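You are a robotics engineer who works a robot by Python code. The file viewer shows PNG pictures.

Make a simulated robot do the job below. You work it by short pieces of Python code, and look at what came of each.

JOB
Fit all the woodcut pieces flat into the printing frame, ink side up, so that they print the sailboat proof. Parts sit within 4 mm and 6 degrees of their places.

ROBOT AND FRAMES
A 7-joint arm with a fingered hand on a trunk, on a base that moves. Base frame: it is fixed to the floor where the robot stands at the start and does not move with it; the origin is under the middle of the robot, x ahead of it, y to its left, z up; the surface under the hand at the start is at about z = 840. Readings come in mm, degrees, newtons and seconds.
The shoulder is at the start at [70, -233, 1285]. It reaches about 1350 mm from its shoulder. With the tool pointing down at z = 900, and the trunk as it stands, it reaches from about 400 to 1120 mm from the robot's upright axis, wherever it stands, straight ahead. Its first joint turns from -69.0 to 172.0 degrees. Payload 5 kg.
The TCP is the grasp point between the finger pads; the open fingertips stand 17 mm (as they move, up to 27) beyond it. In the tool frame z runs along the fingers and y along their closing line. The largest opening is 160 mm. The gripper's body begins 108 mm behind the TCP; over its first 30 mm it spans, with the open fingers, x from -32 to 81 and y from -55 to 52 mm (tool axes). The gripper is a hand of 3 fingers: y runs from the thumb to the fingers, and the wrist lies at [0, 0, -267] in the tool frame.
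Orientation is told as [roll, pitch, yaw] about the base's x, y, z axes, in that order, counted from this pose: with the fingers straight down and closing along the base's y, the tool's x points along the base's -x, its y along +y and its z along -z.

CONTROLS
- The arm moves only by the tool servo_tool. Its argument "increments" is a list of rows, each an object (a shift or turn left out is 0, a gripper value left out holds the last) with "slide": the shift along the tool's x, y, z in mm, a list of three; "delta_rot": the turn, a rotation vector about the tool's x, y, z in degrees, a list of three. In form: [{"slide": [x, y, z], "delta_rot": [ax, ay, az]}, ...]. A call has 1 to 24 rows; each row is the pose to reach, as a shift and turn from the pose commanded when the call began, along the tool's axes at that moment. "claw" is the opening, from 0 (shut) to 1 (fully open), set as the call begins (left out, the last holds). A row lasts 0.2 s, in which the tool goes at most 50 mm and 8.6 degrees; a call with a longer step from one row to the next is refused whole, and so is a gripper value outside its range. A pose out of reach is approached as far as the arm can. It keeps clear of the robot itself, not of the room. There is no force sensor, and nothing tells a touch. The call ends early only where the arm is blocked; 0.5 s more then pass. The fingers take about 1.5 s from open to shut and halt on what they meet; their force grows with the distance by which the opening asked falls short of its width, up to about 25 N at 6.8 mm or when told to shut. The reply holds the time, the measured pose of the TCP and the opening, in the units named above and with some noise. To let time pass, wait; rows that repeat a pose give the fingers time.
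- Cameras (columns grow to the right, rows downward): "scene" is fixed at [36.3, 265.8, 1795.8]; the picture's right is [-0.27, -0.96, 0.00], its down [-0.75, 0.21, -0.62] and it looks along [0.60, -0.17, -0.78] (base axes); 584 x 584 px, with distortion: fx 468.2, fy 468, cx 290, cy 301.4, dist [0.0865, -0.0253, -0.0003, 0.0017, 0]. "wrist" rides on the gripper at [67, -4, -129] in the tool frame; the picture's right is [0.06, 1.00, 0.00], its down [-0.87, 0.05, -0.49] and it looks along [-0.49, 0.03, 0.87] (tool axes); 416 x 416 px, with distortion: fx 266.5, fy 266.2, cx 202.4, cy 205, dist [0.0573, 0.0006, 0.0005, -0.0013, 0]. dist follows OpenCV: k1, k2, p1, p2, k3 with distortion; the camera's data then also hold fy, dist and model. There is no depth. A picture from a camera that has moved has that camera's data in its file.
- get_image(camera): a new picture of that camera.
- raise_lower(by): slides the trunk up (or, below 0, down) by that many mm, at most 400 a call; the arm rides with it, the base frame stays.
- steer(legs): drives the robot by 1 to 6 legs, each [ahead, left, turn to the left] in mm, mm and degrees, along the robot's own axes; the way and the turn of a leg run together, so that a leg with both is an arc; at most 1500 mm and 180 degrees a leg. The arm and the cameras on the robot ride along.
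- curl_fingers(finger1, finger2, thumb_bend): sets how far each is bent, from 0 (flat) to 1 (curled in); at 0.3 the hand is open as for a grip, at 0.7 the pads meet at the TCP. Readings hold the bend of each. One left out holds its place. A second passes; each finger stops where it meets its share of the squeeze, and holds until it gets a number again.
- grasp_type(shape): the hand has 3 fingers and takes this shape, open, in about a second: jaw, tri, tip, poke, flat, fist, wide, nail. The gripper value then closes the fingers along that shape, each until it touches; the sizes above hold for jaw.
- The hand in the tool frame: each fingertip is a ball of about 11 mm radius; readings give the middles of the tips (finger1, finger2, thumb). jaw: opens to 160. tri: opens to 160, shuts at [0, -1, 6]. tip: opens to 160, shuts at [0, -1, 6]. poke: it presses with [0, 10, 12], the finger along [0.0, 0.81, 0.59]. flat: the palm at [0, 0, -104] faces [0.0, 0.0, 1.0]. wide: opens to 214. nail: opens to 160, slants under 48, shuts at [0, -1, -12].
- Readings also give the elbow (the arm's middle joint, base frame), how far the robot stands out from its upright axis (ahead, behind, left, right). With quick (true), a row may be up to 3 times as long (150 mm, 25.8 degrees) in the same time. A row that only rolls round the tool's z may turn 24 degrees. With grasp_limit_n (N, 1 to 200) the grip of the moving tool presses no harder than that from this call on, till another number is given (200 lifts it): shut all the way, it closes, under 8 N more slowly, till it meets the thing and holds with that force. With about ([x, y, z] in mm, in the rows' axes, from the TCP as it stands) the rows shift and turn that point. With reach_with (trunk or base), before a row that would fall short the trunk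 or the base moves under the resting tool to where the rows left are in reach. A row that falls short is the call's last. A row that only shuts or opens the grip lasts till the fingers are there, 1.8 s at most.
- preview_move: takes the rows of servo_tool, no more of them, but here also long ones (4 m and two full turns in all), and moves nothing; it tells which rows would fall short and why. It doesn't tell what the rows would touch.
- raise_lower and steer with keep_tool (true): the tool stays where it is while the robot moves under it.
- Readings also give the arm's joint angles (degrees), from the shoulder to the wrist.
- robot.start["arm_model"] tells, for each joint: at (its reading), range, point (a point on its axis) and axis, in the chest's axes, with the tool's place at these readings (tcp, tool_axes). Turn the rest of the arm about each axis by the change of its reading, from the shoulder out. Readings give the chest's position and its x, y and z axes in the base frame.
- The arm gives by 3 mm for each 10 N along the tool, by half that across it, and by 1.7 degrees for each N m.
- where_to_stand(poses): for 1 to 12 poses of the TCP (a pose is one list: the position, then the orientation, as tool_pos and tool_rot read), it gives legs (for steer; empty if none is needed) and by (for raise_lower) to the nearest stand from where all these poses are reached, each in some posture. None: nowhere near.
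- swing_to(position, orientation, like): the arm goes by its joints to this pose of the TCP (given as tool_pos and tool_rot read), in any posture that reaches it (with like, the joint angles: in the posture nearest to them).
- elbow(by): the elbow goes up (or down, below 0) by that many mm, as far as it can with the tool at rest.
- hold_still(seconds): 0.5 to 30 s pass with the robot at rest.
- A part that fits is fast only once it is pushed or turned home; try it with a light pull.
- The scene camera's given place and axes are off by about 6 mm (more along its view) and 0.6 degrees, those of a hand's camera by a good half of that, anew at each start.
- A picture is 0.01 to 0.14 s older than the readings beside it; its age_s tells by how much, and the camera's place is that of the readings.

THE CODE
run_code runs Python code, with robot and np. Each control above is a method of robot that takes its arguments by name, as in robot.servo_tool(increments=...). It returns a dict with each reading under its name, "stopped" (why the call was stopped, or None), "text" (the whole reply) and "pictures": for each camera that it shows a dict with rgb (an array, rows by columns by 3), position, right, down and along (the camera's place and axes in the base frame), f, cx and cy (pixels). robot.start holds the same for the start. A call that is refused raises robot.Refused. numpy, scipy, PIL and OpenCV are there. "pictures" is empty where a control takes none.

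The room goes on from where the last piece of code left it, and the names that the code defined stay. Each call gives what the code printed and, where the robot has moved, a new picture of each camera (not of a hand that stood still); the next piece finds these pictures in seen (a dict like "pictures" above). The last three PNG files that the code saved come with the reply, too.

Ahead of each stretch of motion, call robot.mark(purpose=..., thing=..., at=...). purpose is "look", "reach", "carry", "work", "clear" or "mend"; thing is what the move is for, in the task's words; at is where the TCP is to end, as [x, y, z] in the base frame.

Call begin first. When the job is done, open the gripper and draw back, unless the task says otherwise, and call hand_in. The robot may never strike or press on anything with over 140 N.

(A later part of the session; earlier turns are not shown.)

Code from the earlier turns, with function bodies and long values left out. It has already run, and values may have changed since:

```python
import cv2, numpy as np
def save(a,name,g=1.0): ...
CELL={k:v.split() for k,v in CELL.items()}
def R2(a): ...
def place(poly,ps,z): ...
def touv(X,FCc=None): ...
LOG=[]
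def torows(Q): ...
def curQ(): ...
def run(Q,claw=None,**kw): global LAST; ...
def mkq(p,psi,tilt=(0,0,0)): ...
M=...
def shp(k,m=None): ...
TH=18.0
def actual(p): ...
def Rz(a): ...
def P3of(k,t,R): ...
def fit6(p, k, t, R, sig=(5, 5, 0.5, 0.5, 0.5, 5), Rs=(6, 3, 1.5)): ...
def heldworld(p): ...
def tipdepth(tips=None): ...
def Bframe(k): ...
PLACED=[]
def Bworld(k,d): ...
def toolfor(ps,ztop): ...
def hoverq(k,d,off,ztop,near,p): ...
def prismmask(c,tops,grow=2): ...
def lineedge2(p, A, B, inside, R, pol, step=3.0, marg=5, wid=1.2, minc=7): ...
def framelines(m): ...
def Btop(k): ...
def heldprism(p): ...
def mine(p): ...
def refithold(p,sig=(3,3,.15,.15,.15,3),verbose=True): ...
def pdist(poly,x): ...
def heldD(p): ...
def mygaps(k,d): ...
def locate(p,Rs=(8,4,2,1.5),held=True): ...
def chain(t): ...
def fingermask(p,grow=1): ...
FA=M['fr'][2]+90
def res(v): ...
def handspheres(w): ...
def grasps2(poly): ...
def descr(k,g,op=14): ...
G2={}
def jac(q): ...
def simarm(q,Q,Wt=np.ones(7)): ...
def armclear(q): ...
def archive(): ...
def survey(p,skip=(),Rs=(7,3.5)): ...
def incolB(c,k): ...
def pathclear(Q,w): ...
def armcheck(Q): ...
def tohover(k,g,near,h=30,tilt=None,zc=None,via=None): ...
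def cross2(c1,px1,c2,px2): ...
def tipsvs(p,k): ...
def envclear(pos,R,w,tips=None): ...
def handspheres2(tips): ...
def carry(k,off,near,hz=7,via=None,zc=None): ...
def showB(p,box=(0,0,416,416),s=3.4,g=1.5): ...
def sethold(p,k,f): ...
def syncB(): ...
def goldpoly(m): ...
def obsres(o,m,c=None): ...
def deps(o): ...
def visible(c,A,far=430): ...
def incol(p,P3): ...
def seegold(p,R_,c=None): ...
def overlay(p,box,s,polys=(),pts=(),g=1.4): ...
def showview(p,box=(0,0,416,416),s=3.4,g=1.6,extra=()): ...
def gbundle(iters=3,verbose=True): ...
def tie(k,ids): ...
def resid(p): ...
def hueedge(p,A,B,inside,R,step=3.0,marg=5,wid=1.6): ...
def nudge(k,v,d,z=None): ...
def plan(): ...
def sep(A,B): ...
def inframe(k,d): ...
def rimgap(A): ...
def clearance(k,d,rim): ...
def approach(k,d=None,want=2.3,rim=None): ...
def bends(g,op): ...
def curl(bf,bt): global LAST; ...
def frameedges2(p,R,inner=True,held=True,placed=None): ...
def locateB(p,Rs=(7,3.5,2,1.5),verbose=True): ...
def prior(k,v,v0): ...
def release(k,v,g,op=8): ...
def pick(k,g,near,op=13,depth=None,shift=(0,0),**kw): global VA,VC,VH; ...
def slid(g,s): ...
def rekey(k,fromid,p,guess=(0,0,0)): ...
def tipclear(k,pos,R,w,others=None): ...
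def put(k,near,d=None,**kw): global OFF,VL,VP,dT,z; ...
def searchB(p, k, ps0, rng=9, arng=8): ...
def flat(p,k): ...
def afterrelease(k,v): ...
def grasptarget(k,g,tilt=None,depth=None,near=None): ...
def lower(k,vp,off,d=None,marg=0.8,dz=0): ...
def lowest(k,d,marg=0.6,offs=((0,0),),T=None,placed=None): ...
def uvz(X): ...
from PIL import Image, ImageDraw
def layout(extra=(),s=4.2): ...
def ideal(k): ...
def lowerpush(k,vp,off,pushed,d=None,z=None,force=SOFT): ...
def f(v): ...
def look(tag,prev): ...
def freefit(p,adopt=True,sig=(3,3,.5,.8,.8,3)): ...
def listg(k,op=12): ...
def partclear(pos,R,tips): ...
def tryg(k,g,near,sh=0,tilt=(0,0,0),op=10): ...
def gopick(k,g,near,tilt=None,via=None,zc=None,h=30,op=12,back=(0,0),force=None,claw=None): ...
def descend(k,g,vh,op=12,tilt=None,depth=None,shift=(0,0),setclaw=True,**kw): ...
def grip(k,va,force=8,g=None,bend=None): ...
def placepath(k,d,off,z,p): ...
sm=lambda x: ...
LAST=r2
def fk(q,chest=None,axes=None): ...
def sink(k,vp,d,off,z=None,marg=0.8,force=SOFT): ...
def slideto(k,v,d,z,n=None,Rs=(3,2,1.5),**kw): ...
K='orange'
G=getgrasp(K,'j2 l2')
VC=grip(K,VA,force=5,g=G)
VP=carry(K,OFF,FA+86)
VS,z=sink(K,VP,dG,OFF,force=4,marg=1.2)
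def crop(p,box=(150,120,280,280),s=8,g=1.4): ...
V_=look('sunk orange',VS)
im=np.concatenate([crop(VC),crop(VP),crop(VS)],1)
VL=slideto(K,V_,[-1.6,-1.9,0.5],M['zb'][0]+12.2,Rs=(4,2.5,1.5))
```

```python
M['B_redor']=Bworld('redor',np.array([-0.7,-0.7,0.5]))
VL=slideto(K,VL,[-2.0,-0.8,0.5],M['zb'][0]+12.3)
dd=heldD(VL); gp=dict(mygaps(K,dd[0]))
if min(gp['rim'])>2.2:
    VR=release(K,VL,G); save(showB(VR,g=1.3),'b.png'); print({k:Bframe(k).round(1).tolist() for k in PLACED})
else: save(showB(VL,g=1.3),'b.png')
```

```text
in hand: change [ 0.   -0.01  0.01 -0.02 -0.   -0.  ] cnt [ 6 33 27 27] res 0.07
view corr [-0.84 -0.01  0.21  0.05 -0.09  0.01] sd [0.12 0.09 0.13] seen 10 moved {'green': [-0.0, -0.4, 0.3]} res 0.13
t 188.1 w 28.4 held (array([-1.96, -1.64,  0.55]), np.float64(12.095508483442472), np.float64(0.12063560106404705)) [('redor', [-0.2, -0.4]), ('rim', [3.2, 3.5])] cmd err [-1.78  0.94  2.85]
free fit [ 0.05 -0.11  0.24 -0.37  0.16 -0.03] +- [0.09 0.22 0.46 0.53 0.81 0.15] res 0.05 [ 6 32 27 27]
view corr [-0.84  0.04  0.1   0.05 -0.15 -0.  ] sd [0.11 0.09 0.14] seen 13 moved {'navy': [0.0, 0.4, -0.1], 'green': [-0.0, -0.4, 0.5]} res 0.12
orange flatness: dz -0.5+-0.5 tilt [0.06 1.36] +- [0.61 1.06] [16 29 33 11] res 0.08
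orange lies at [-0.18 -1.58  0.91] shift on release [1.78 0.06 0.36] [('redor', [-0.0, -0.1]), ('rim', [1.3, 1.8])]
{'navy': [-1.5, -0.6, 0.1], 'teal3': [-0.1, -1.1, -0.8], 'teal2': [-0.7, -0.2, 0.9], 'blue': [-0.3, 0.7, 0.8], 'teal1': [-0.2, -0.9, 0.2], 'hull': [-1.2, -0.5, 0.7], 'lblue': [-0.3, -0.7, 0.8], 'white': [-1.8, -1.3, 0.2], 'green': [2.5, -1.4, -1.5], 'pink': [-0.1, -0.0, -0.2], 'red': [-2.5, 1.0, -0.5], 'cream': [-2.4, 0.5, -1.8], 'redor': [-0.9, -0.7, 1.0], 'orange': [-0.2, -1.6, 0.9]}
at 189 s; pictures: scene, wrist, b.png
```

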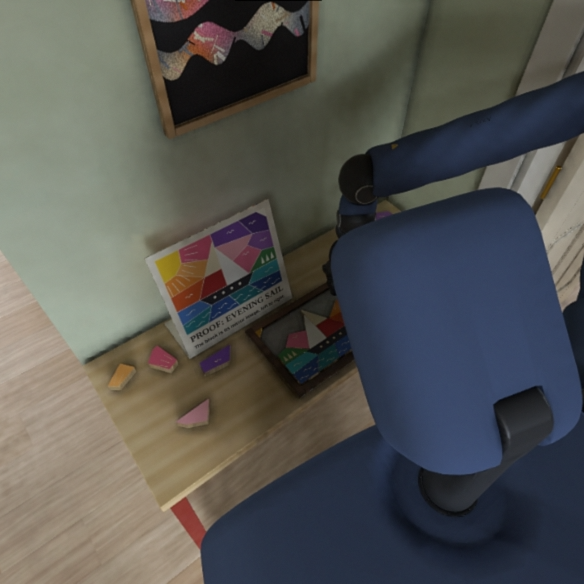

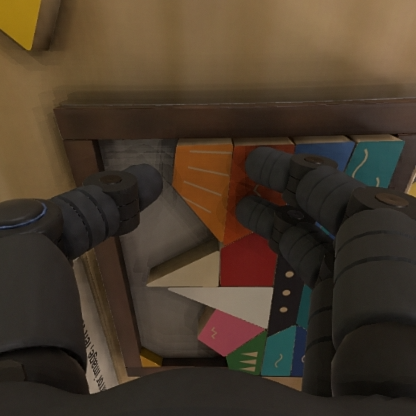

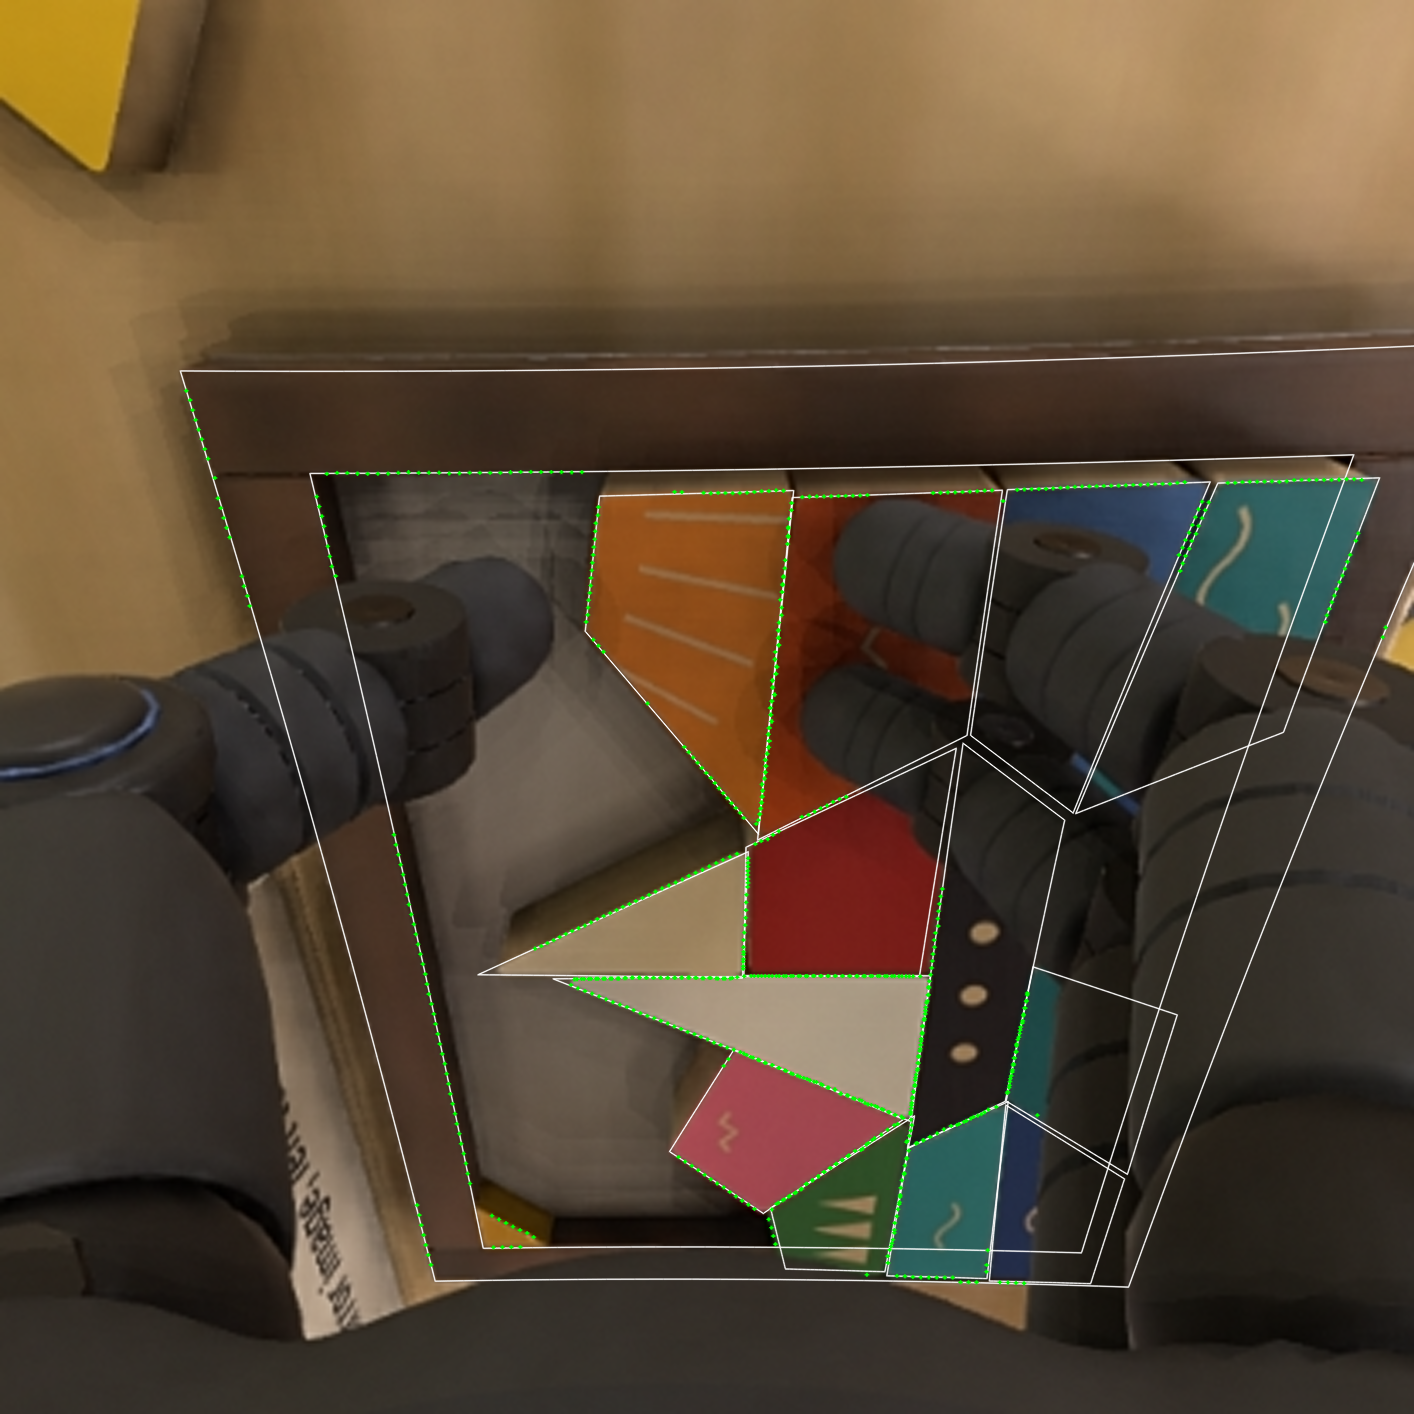

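```python
M['B_green']=Bworld('green',np.array([0.5,-0.5,-1.0])); M['B_red']=Bworld('red',np.array([-1.8,0.3,0.3]))
listg('purple2'); print(touv(place(shp('purple2'),M['T_purple2'],0)).round(0),CELL['purple2'])
```

```text
P  purple2  F k4-k2 T k1-r1 s 10 a [0 0] at 29 m 3.8 w 37 | pick 94 (-11.7, 'back') (99, None) | place 133 (56.0, 'stand')
0 purple2  F k2-k1/k4-k2 T r1-r2 s 7 a [ 44. -46.] at -0 m 7.0 w 45 | pick 140 (-9.6, 'back') (99, None) | place 180 (58.3, 'stand') slack 0
1 purple2  F k2-k1/k4-k2 T r1-r2 s 6 a [ 41. -49.] at 3 m 9.5 w 45 | pick 143 (-10.6, 'back') (99, None) | place 183 (59.0, 'stand') slack 0
2 purple2  F k2-k1/k4-k2 T r1-r2 s 5 a [ 38. -52.] at 6 m 8.3 w 46 | pick 146 (-11.3, 'back') (99, None) | place 186 (59.9, 'stand') slack 0
3 purple2  F k1-r1/k2-k1 T r2-k4 s -9 a [ 33. -28.] at -29 m 10.0 w 41 | pick 212 (3.6, 'back') (99, None) | place 252 (48.8, 'stand') slack 0
4 purple2  F k1-r1/k2-k1 T r2-k4 s -9 a [ 30. -31.] at -26 m 7.9 w 40 | pick 215 (5.3, 'back') (99, None) | place 255 (48.4, 'stand') slack 0
5 purple2  F k1-r1/k2-k1 T r2-k4 s -9 a [ 27. -34.] at -23 m 5.9 w 39 | pick 218 (7.1, 'back') (99, None) | place 258 (48.1, 'stand') slack 0
6 purple2  F k1-r1/k2-k1 T r2-k4 s -9 a [ 24. -37.] at -20 m 3.9 w 39 | pick 221 (9.1, 'back') (99, None) | place -99 (47.9, 'stand') slack 0
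7 purple2  F r1-r2/k1-r1 T k4-k2 s 5 a [ 48. -27.] at -2 m 3.3 w 36 | pick -88 (-6.8, 'back') (99, None) | place -48 (57.6, 'stand') slack 0
8 purple2  F r1-r2/k1-r1 T k4-k2 s 5 a [ 45. -30.] at 1 m 5.4 w 36 | pick -85 (-7.2, 'back') (99, None) | place -45 (59.0, 'stand') slack 0
9 purple2  F r1-r2/k1-r1 T k4-k2 s 4 a [ 42. -33.] at 4 m 7.4 w 36 | pick -82 (-7.6, 'back') (99, None) | place -42 (60.5, 'stand') slack 0
10 purple2  F r1-r2/k1-r1 T k4-k2 s 4 a [ 39. -36.] at 7 m 9.4 w 36 | pick -79 (-7.7, 'back') (99, None) | place -39 (62.2, 'stand') slack 0
11 purple2  F r1-r2/k1-r1 T k4-k2 s 3 a [ 36. -39.] at 10 m 10.3 w 36 | pick -76 (-7.8, 'back') (99, None) | place -36 (63.9, 'stand') slack 0
12 purple2  F r1-r2/k1-r1 T k4-k2 s 3 a [ 33. -42.] at 13 m 9.0 w 37 | pick -73 (-7.7, 'back') (99, None) | place -33 (65.2, 'stand') slack 0
13 purple2  F r1-r2/k1-r1 T k4-k2 s 2 a [ 30. -45.] at 16 m 7.6 w 37 | pick -70 (-7.4, 'back') (99, None) | place -30 (66.4, 'stand') slack 0
14 purple2  F r1-r2/k1-r1 T k4-k2 s 2 a [ 27. -48.] at 19 m 6.2 w 38 | pick -67 (-7.1, 'back') (99, None) | place -27 (67.6, 'stand') slack 0
15 purple2  F r1-r2/k1-r1 T k4-k2 s 1 a [ 24. -51.] at 22 m 4.7 w 39 | pick -64 (-6.5, 'back') (99, None) | place -24 (68.8, 'stand') slack 0
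16 purple2  F k4-k2/r2-k4 T k1-r1 s -8 a [26. -7.] at 3 m 3.5 w 38 | pick 68 (-9.5, 'back') (99, None) | place 108 (50.9, 'stand') slack 0
17 purple2  F k4-k2/r2-k4 T k1-r1 s -7 a [ 23. -10.] at 6 m 6.3 w 37 | pick 71 (-10.5, 'back') (99, None) | place 111 (51.5, 'stand') slack 0
18 purple2  F k4-k2/r2-k4 T k1-r1 s -5 a [ 20. -13.] at 9 m 8.5 w 37 | pick 74 (-11.3, 'back') (99, None) | place 114 (52.1, 'stand') slack 0
19 purple2  F k4-k2/r2-k4 T k1-r1 s -4 a [ 17. -16.] at 12 m 8.0 w 37 | pick 77 (-11.9, 'back') (99, None) | place 117 (52.9, 'stand') slack 0
20 purple2  F k4-k2/r2-k4 T k1-r1 s -3 a [ 14. -19.] at 15 m 7.5 w 37 | pick 80 (-12.4, 'back') (99, None) | place 120 (53.9, 'stand') slack 0
21 purple2  F k4-k2/r2-k4 T k1-r1 s -2 a [ 11. -22.] at 18 m 7.0 w 38 | pick 83 (-12.7, 'back') (99, None) | place 123 (55.0, 'stand') slack 0
22 purple2  F k4-k2/r2-k4 T k1-r1 s -1 a [  8. -25.] at 21 m 4.9 w 38 | pick 86 (-12.9, 'back') (99, None) | place 126 (56.2, 'stand') slack 0
23 purple2  F k2-k1/k4-k2 T r1-r2 s 7 a [ 47. -43.] at -3 m 4.2 w 45 | pick 137 (-8.5, 'back') (99, None) | place 177 (56.8, 'stand') slack 0
[[436. 210.]
 [399. 228.]
 [374. 198.]
 [400. 183.]
 [438. 186.]] ['k1', 'r1', 'r2', 'k4', 'k2']
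at 189 s; pictures: none, as the robot has not moved
```

```python
k='purple2'
for i,near,opts in((18,74,[(-18,(0,0,0)),(-22,(0,0,0)),(-22,(2,0,0)),(-22,(2,-4,0)),(-22,(2,4,0))]),(17,71,[(-20,(2,-4,0))]),(0,140,[(0,(0,0,0)),(0,(0,8,0)),(-12,(0,0,0)),(-12,(0,6,0)),(-18,(0,6,0)),(-18,(0,0,0))]),(23,137,[(-15,(0,5,0))]),(10,-79,[(0,(0,0,0)),(12,(0,0,0)),(18,(0,0,0))]),(8,-85,[(18,(0,0,0))])):
    for sh,tl in opts: print(i,end=' '); tryg(k,G2[k][i],near,sh,tl,op=9)
for i,near in((18,74),(0,140),(10,-79)):
    pos,R,psi=grasptarget(k,G2[k][i],near=FA+near); q1=mkq(pos,psi); q0=curQ(); Q=q0+np.linspace(0,1,25)[1:,None]*(q1-q0); Q[:,2]+=30*np.sin(np.linspace(0,np.pi,25)[1:]); print(i,armcheck(Q),robot.preview_move(increments=torows(Q))['text'].split('\n')[0])
```

```text
18 purple2 phi 74 sh -18 tilt (0, 0, 0) {'f1': 91.2, 'f2': 85.8, 'th': 3.2, 'palm': 27.8, 'cam': 28.3, 'wrist': 34.9} depth [ 0.7  0.7 -0.3] bend [0.71 0.52]
18 purple2 phi 74 sh -22 tilt (0, 0, 0) {'f1': 91.2, 'f2': 85.8, 'th': 6.1, 'palm': 31.7, 'cam': 29.4, 'wrist': 38.7} depth [ 0.7  0.7 -0.3] bend [0.73 0.5 ]
18 purple2 phi 74 sh -22 tilt (2, 0, 0) {'f1': 91.2, 'f2': 85.7, 'th': 8.3, 'palm': 35.9, 'cam': 30.6, 'wrist': 47.6} depth [ 1.7  1.7 -1.4] bend [0.73 0.5 ]
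18 purple2 phi 74 sh -22 tilt (2, -4, 0) {'f1': 91.3, 'f2': 85.7, 'th': 9.6, 'palm': 38.3, 'cam': 21.2, 'wrist': 44.1} depth [ 2.8  0.7 -1.4] bend [0.73 0.5 ]
18 purple2 phi 74 sh -22 tilt (2, 4, 0) {'f1': 91.2, 'f2': 85.7, 'th': 7.1, 'palm': 33.5, 'cam': 39.1, 'wrist': 42.6} depth [ 0.7  2.8 -1.4] bend [0.73 0.5 ]
17 purple2 phi 71 sh -20 tilt (2, -4, 0) {'f1': 94.0, 'f2': 84.4, 'th': 8.8, 'palm': 36.6, 'cam': 23.6, 'wrist': 46.5} depth [ 2.8  0.7 -1.4] bend [0.72 0.51]
0 purple2 phi 140 sh 0 tilt (0, 0, 0) {'f1': 24.6, 'f2': 43.9, 'th': 6.3, 'palm': 15.2, 'cam': -9.6, 'wrist': 14.3} depth [ 0.7  0.7 -0.3] bend [0.59 0.59]
0 purple2 phi 140 sh 0 tilt (0, 8, 0) {'f1': 29.9, 'f2': 49.0, 'th': 13.0, 'palm': 28.7, 'cam': 4.1, 'wrist': 42.6} depth [-1.4  2.8 -0.3] bend [0.59 0.59]
0 purple2 phi 140 sh -12 tilt (0, 0, 0) {'f1': 16.7, 'f2': 36.0, 'th': 12.9, 'palm': 23.7, 'cam': -1.2, 'wrist': 22.7} depth [ 0.7  0.7 -0.3] bend [0.65 0.53]
0 purple2 phi 140 sh -12 tilt (0, 6, 0) {'f1': 20.6, 'f2': 39.7, 'th': 18.0, 'palm': 33.8, 'cam': 9.0, 'wrist': 44.0} depth [-0.9  2.3 -0.3] bend [0.65 0.53]
0 purple2 phi 140 sh -18 tilt (0, 6, 0) {'f1': 17.0, 'f2': 36.2, 'th': 21.0, 'palm': 37.6, 'cam': 12.9, 'wrist': 47.9} depth [-0.9  2.3 -0.3] bend [0.68 0.5 ]
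0 purple2 phi 140 sh -18 tilt (0, 0, 0) {'f1': 13.2, 'f2': 32.5, 'th': 15.8, 'palm': 27.6, 'cam': 2.7, 'wrist': 26.6} depth [ 0.7  0.7 -0.3] bend [0.68 0.5 ]
23 purple2 phi 137 sh -15 tilt (0, 5, 0) {'f1': 19.8, 'f2': 40.2, 'th': 15.7, 'palm': 32.6, 'cam': 10.6, 'wrist': 41.5} depth [-0.6  2.  -0.3] bend [0.67 0.51]
10 purple2 phi -79 sh 0 tilt (0, 0, 0) {'f1': -1.4, 'f2': -7.2, 'th': 75.0, 'palm': 13.4, 'cam': 66.3, 'wrist': 20.9} depth [ 0.7  0.7 -0.3] bend [0.62 0.61]
10 purple2 phi -79 sh 12 tilt (0, 0, 0) {'f1': 6.3, 'f2': 0.5, 'th': 73.5, 'palm': 24.0, 'cam': 76.9, 'wrist': 31.5} depth [ 0.7  0.7 -0.3] bend [0.56 0.67]
10 purple2 phi -79 sh 18 tilt (0, 0, 0) {'f1': 10.8, 'f2': 5.0, 'th': 72.6, 'palm': 29.9, 'cam': 82.8, 'wrist': 37.4} depth [ 0.7  0.7 -0.3] bend [0.53 0.7 ]
8 purple2 phi -85 sh 18 tilt (0, 0, 0) {'f1': 8.4, 'f2': 5.7, 'th': 81.2, 'palm': 29.6, 'cam': 75.7, 'wrist': 37.5} depth [ 0.7  0.7 -0.3] bend [0.53 0.7 ]
18 ((26, 'back'), array([ 104.,   35., -127.,   74.,  -65.,   19.,  -57.])) every row is in reach
0 ((24, 'back'), array([ 107.,   33., -135.,   74.,  -59.,   23., -120.])) every row is in reach
10 ((30, 'back'), array([  97.,   38., -112.,   72.,  -75.,   11.,   91.])) every row is in reach
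at 189 s; pictures: scene, wrist
```

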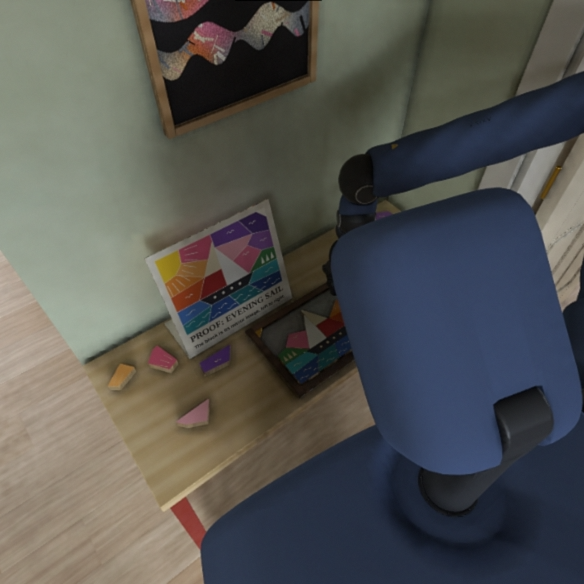

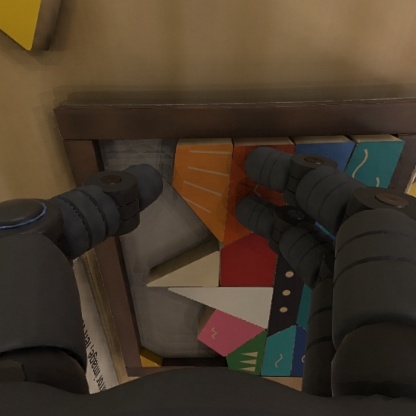

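```python
K='purple2'; G=G2[K][0]; TL=(0,7,0); SHF=(0,8)
pos,R,psi=grasptarget(K,G,tilt=TL,near=FA+140); pos=pos+R@np.r_[SHF,0]; w=G['w']+26
print(partclear(pos,R,np.array([[15,w/2+10,6],[-15,w/2+10,6],[0,-w/2-12,5]])))
VH=gopick(K,G,FA+140,tilt=TL,back=(6.2,-5.1-5),claw=(w+1)/160); save(showview(VH,g=1.3),'a.png')
```

```text
{'f1': 21.5, 'f2': 40.6, 'th': 16.1, 'palm': 32.1, 'cam': 7.4, 'wrist': 44.2}
11 rows; clear (13.2, 'back') phi 140 (53, 'casing')
t 192.1 pos [974.7, -267.7, 894.2] err [-3.92  0.59  2.95] [-0.03  0.22 -0.21] w 71.5 tips [[15.4, 46.6, 5.6], [-15.0, 45.7, 5.3], [-0.1, -48.0, 5.0]] 
  q [107.3, 39.6, -125.7, 81.8, -64.1, 10.2, -119.6] elbow uv [ 420.03 -246.77] 1399.1 chest [66.4, 126.5, 1286.5]
['dpurple', 'purple2'] [ 0.7   0.04  0.15 -0.01  0.11  0.  ] [-2.41  1.04  2.73]
at 192 s; pictures: scene, wrist, a.png
```

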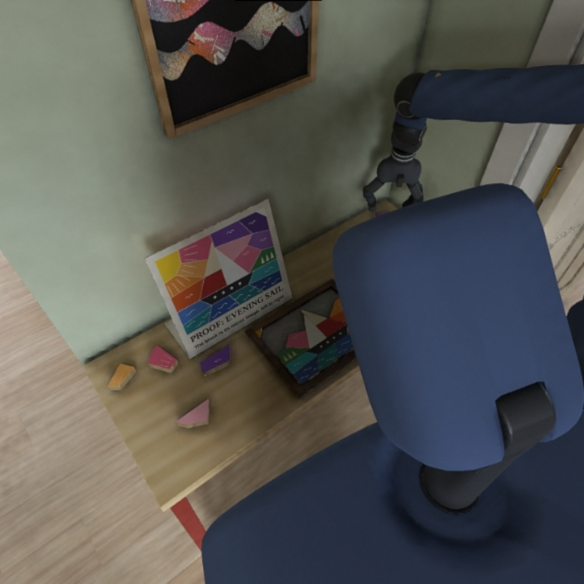

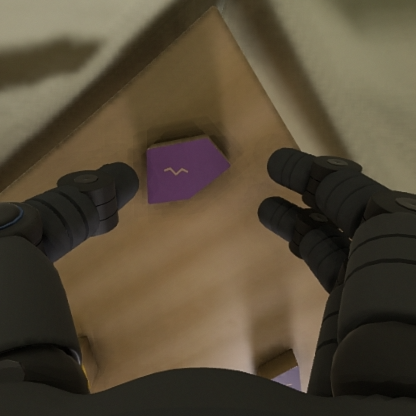

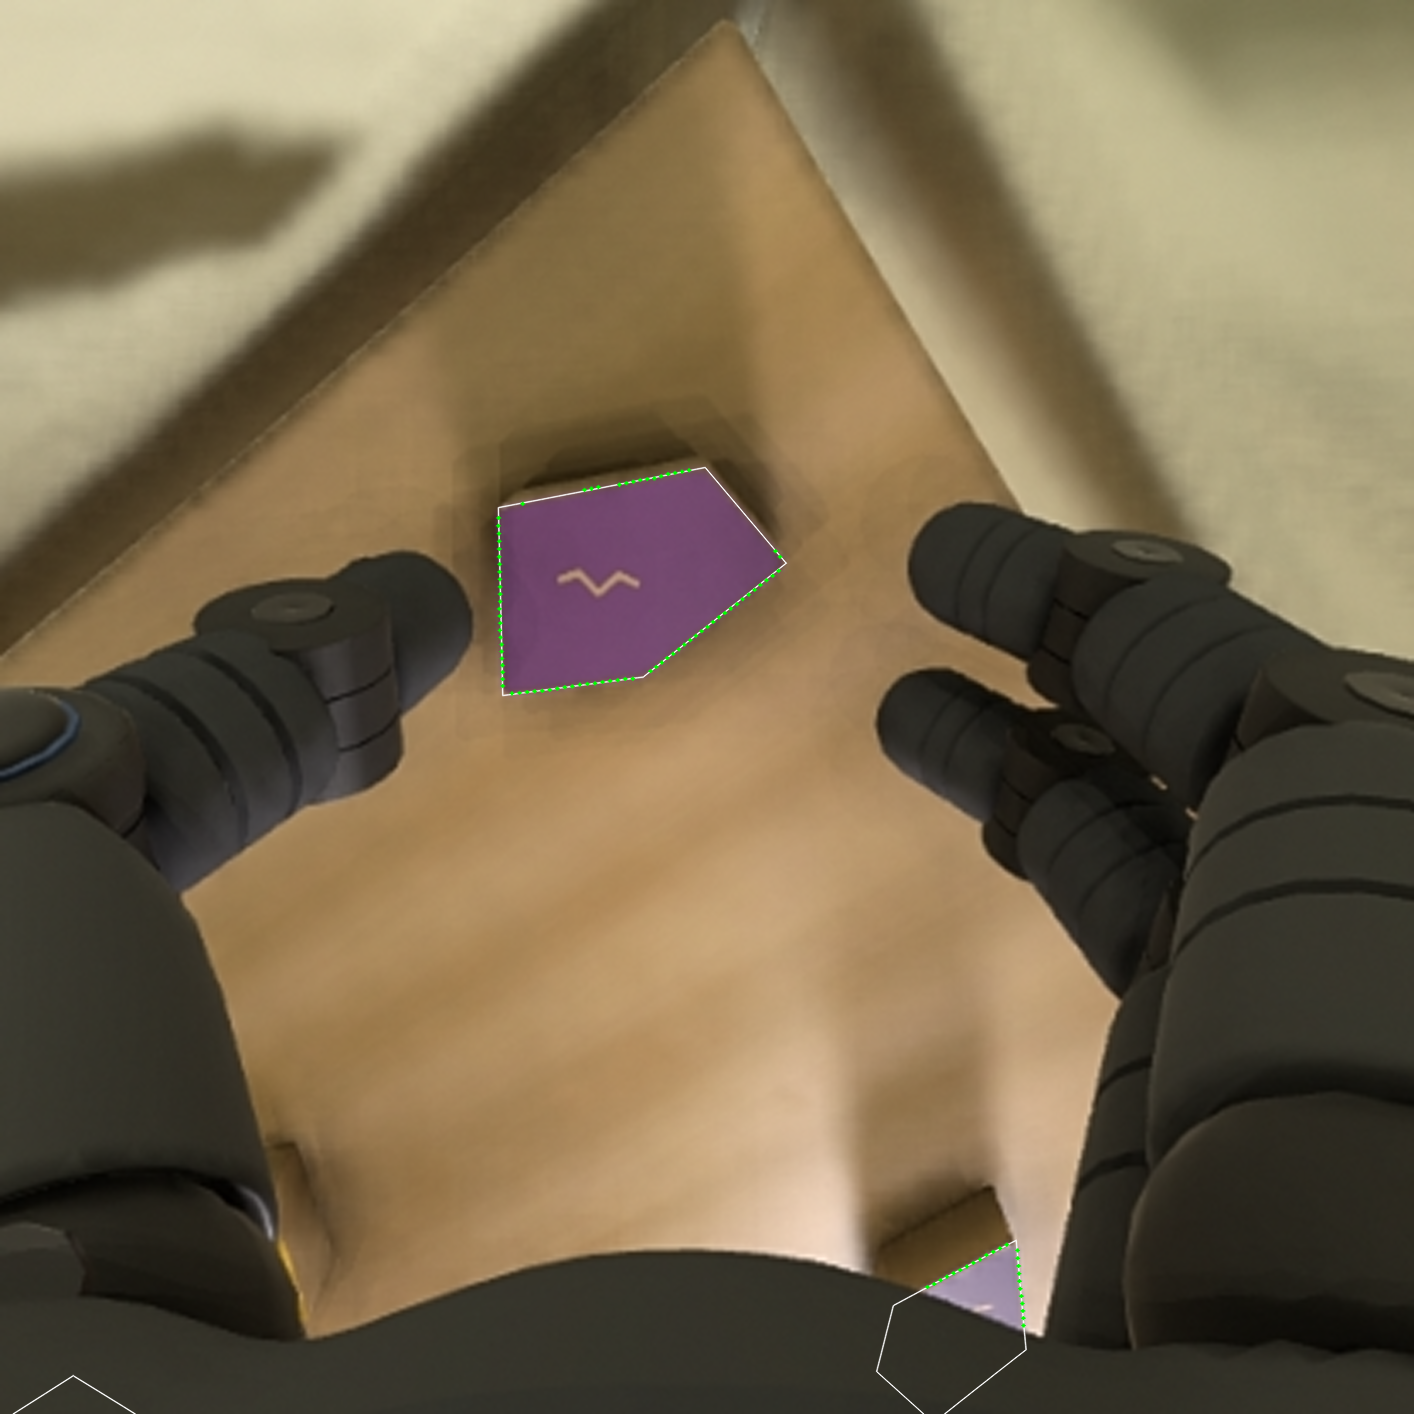

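```python
VA,dep,cl=descend(K,G,VH,op=26,tilt=TL,depth=1.0,shift=(-1.0,8))
save(showview(VA,g=1.3),'a.png')
assert dep.min()>-1.8 and dep.max()<4.2 and cl.min()>0.5
ps0=M['T_'+K].copy()
def grip(k,va,force=8,g=None,bend=None,move=(0,0)):
    if bend is not None: r=curl(*bend)
    else: r=run(curQ()[None],claw=0,grasp_limit_n=force)
    V=look('closed '+k,va)
    ks=survey(V,skip=(k,),Rs=(3,))
    ps=M['T_'+k].copy(); ps[:2]+=(actual(V)[1]@np.r_[move,0])[:2]
    f=fit6(V,k,np.r_[ps[:2],M['zt'][0]],Rz(ps[2]),sig=(6,6,.35,.4,.4,8),Rs=(9,7,5,2.5,1.5))
    sethold(V,k,f)
    print('w',r['grip_width'],r['fingertips'],'piece moved',f['v'],'cnt',f['cnt'],'res %.2f'%f['res'],'tips in piece',tipdepth().round(1).tolist(),ks)
    return V
VC=grip(K,VA,force=7,move=(0,6)); freefit(VC,adopt=False); save(showview(VC,extra=[P3of(K,*heldworld(VC))],g=1.3),'b.png')
```

```text
clear (8.3, 'back') (99, None)
t 193.2 w 71.5 jaw err [-2.5  0.4 -0.8] depth [-1.08  2.75  0.41] side gaps [14.34 17.64  4.44] cmd err [-3.93  1.93  2.71]
w 41.1 [[16.1, 31.9, 6.7], [-14.7, 30.5, 6.4], [0.0, -32.4, 5.0]] piece moved [-2.79 -2.69  0.09 -0.09 -0.09 -3.2 ] cnt [33 16 21 12  2] res 0.11 tips in piece [[28.9, 22.3, 1.2], [29.2, -8.3, -2.6], [-34.4, 2.7, -0.1]] []
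free fit [ 0.17 -0.07  0.59 -0.23 -0.86  0.11] +- [0.18 0.12 0.54 0.74 0.78 0.29] res 0.11 [32 15 21 12  2]
at 195 s; pictures: scene, wrist, a.png, b.png
```

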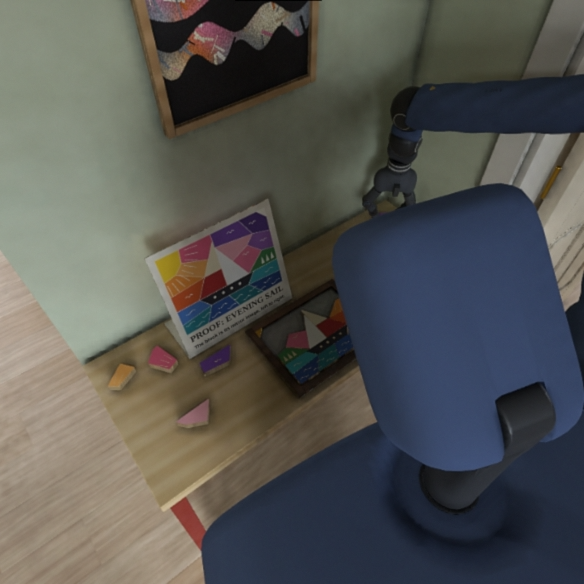

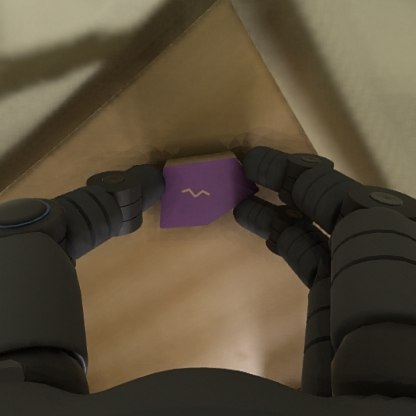

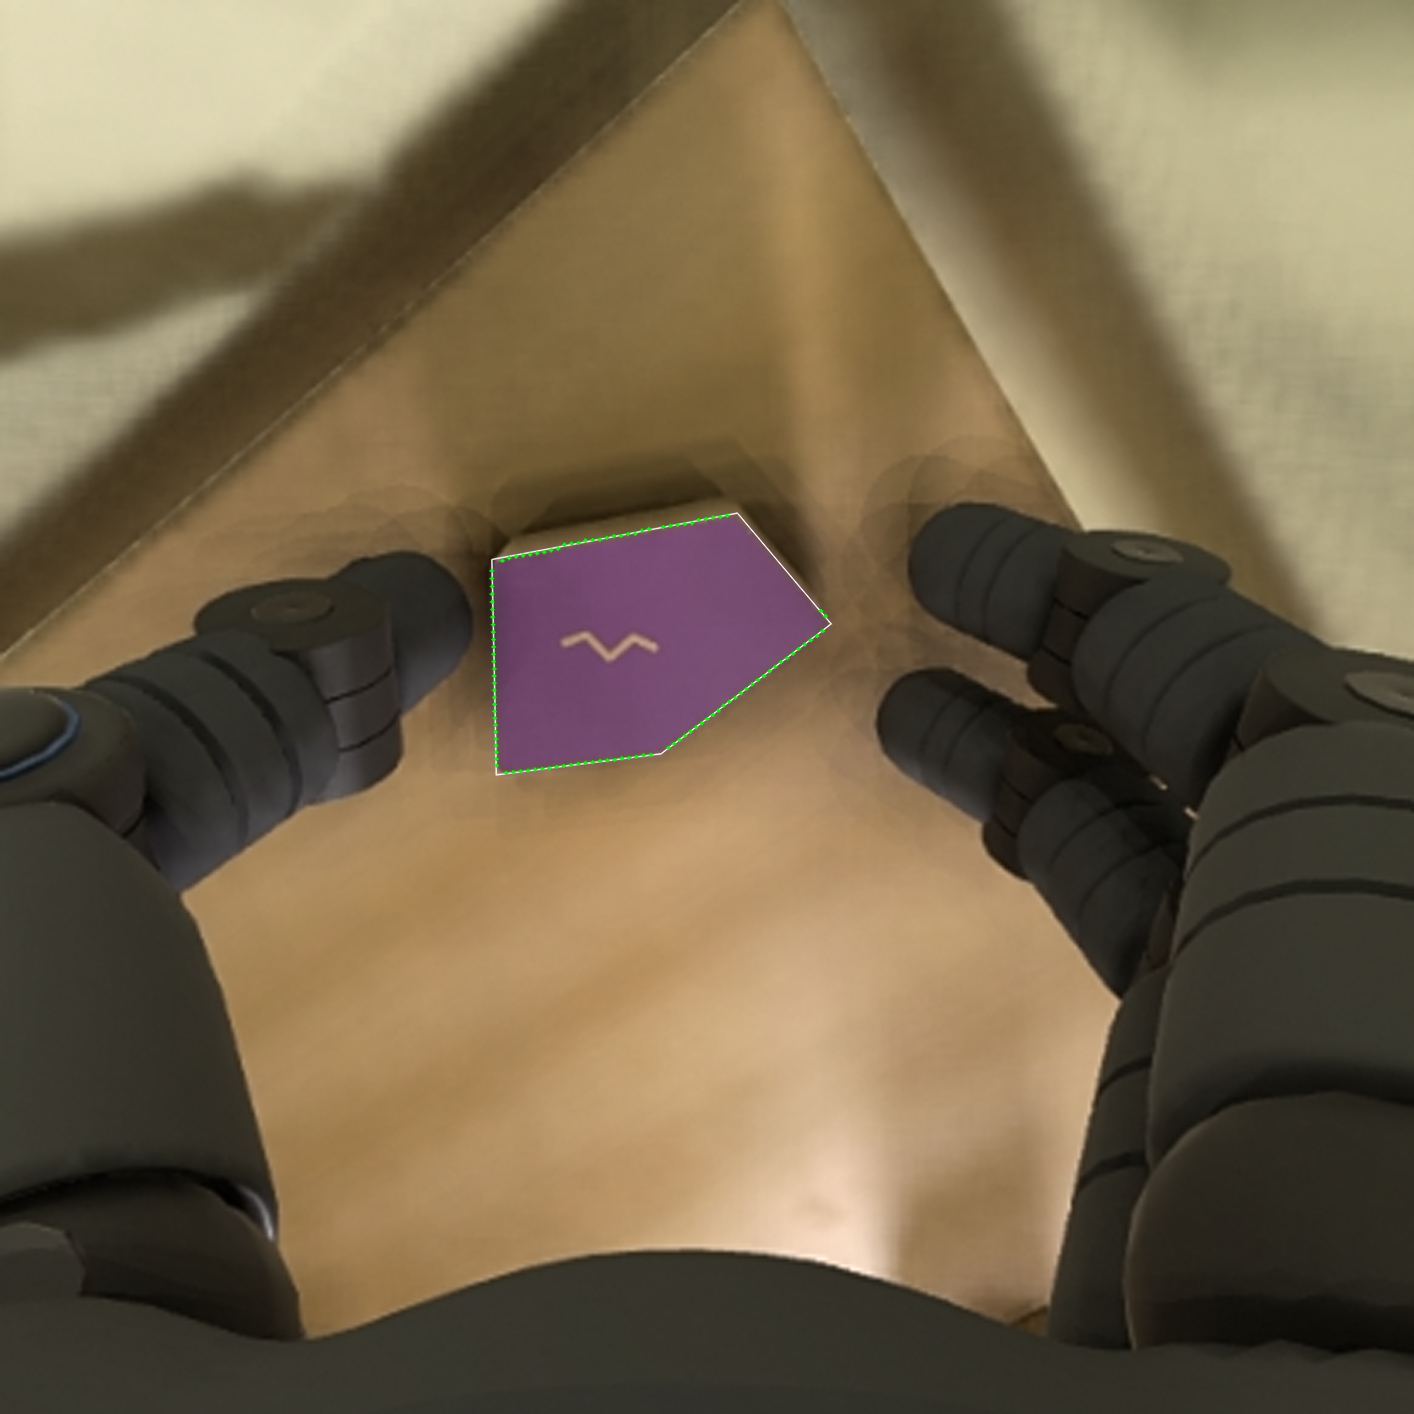

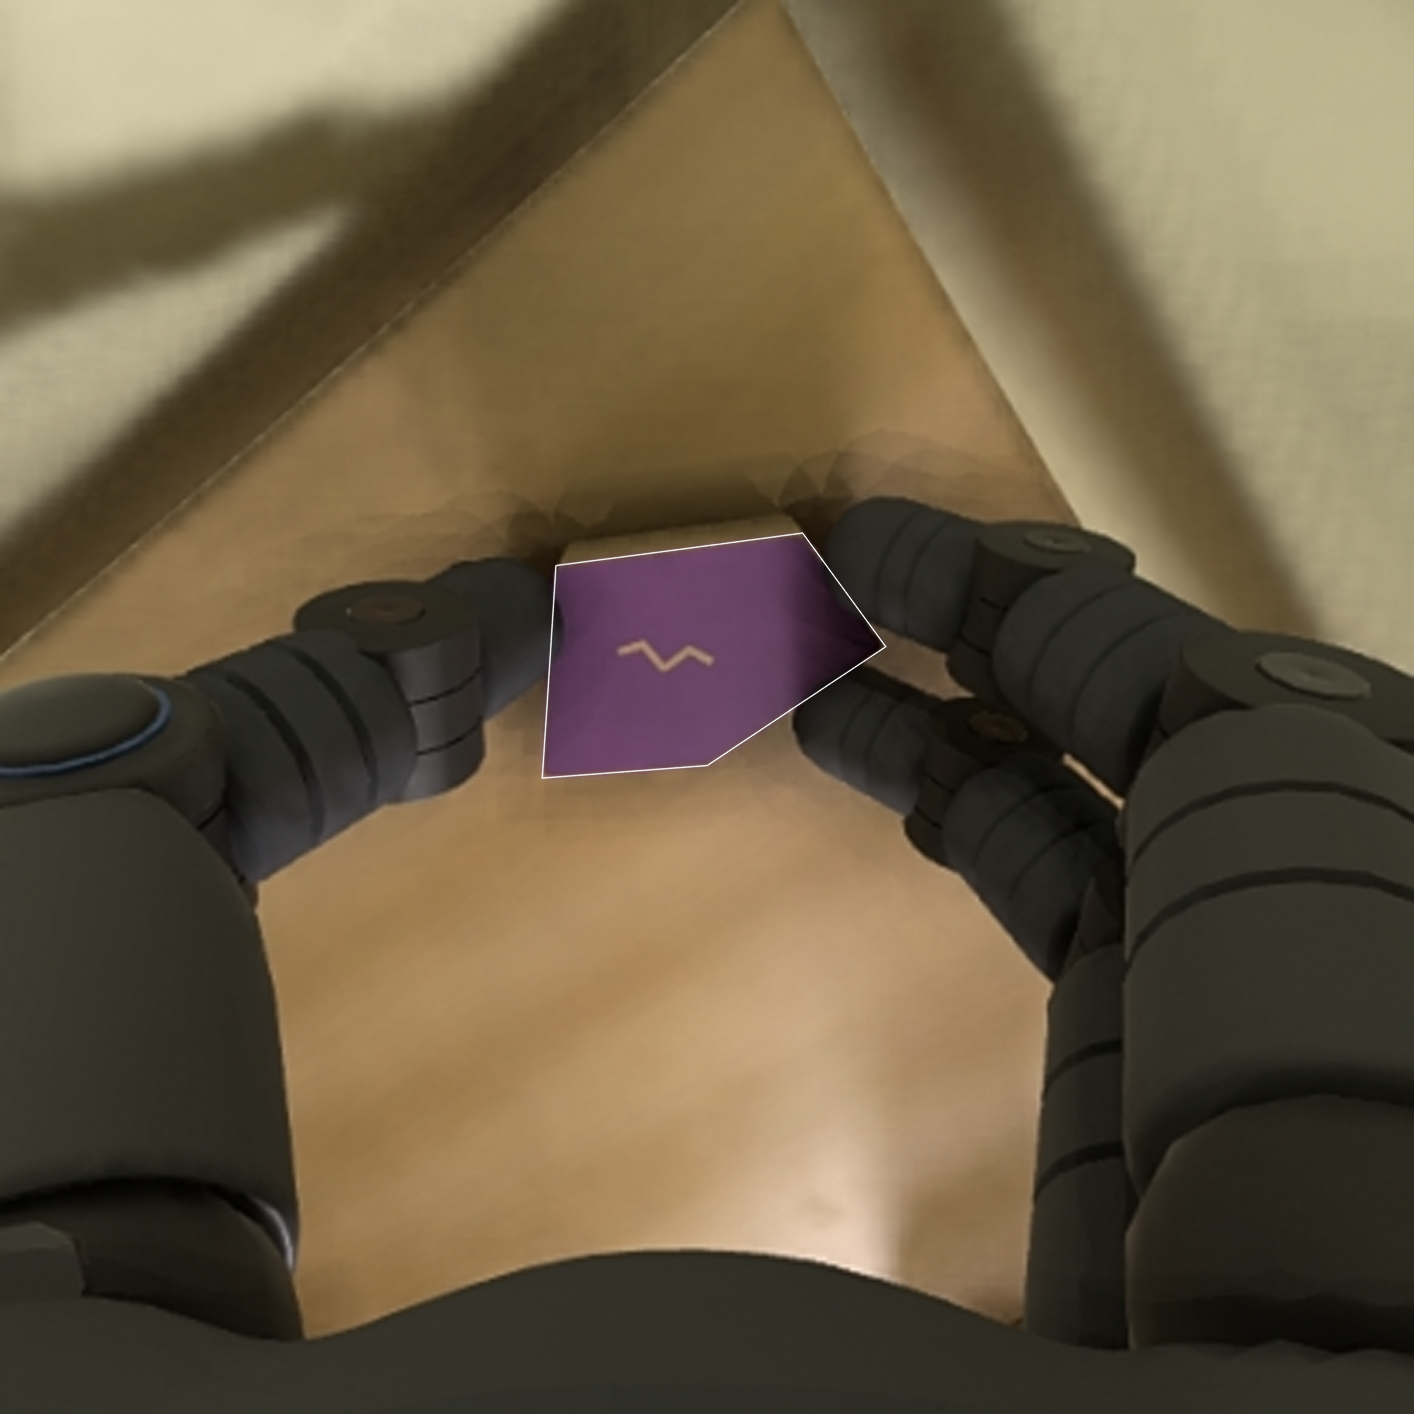

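```python
dG=np.array([1.0,0.7,-0.4]); OFF=approach(K,dG,want=3.3)
VP=carry(K,OFF,FA+183,via=R2(FA-90)@[20,-60]); freefit(VP); print(heldD(VP)); save(showB(VP,g=1.3),'a.png'); print({k:Bframe(k).round(1).tolist() for k in PLACED}); print(mygaps(K,dG))
assert np.linalg.norm(heldD(VP)[0][:2]-dG[:2]-OFF)<6 and heldD(VP)[2]<2
OFF=approach(K,dG,want=3.3); VS,z=sink(K,VP,dG,OFF,force=3.5,marg=1.2); save(showB(VS,g=1.3),'b.png')
```

```text
approach offset [-1.5  2.6] clearance 3.3 over rim
16 rows; clear (23.8, 'back') phi 183.35475541813378
t 198.6 pos [628.6, 148.0, 895.3] err [-2.5  -1.48  2.79] [-0.3   0.01 -0.49] w 41.0 tips [[15.0, 31.9, 5.6], [-15.1, 29.2, 5.4], [0.0, -32.4, 5.0]] 
  q [108.0, 18.3, -115.3, 127.5, -63.9, -5.0, -98.9] elbow uv [274.49 -96.7 ] 1437.2 chest [65.9, 129.1, 1284.6]
in hand: change [-0.29  0.11 -0.28  0.07 -0.18 -0.3 ] cnt [33 15 21 11  2] res 0.23
view corr [ 0.34  1.57  0.   -0.09  0.05  0.01] sd [0.08 0.08 0.12] seen 9 moved {'navy': [0.3, -0.6, -0.5], 'teal3': [0.0, 0.9, 0.1], 'hull': [-0.3, 0.8, -0.6], 'white': [0.4, 0.3, 0.1], 'green': [-0.4, 0.0, 0.8], 'cream': [0.2, -0.2, 0.7]} res 0.17
held (array([-0.27, -0.99, -0.73]), np.float64(25.295101159850788), np.float64(0.46858690309594964)) cmd err [-1.53 -0.38  2.27]
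free fit [-0.1   0.01 -0.14  0.16 -0.86  0.23] +- [0.17 0.11 0.52 0.71 0.73 0.27] res 0.07 [33 15 21 11  2]
tips in piece [[29.1, 22.9, 1.5], [29.5, -7.8, -1.8], [-34.1, 3.1, 0.6]]
(array([-0.31, -1.1 , -0.56]), np.float64(25.060808485615553), np.float64(1.003984542852728))
{'navy': [-0.9, -0.6, -0.4], 'teal3': [-0.9, -0.7, -0.7], 'teal2': [-0.8, -0.0, 1.1], 'blue': [-0.2, 0.7, 0.9], 'teal1': [-0.2, -0.9, 0.2], 'hull': [-2.1, -0.4, 0.1], 'lblue': [-0.3, -0.7, 0.8], 'white': [-1.9, -0.9, 0.3], 'green': [0.3, -0.8, -0.2], 'pink': [-0.2, -0.1, -0.1], 'red': [-1.8, 0.3, 0.3], 'cream': [-2.1, 0.6, -1.1], 'redor': [-0.9, -0.7, 1.0], 'orange': [-0.2, -1.6, 0.9]}
[('rim', [2.5, 2.2]), ('pink', [0.3, 0.5]), ('green', [2.1, 2.2])]
approach offset [-1.93  2.3 ] clearance 3.3 over rim
release height 15.2 (pink)
in hand: change [-0.03 -0.06  0.03 -0.01  0.01  0.18] cnt [33 15 21 13  2] res 0.06
view corr [ 0.53  0.65  0.55 -0.03  0.1   0.08] sd [0.06 0.07 0.12] seen 8 moved {'green': [-0.6, 0.1, -0.5]} res 0.13
t 199.7 w 42.1 held (array([-2.11,  3.2 ,  0.03]), np.float64(15.295392445301445), np.float64(0.23961787333385198)) [('rim', [-0.7, -0.7]), ('pink', [4.5, 4.3]), ('green', [5.7, 5.3])] cmd err [-1.42  2.01  2.58]
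at 200 s; pictures: scene, wrist, a.png, b.png
```

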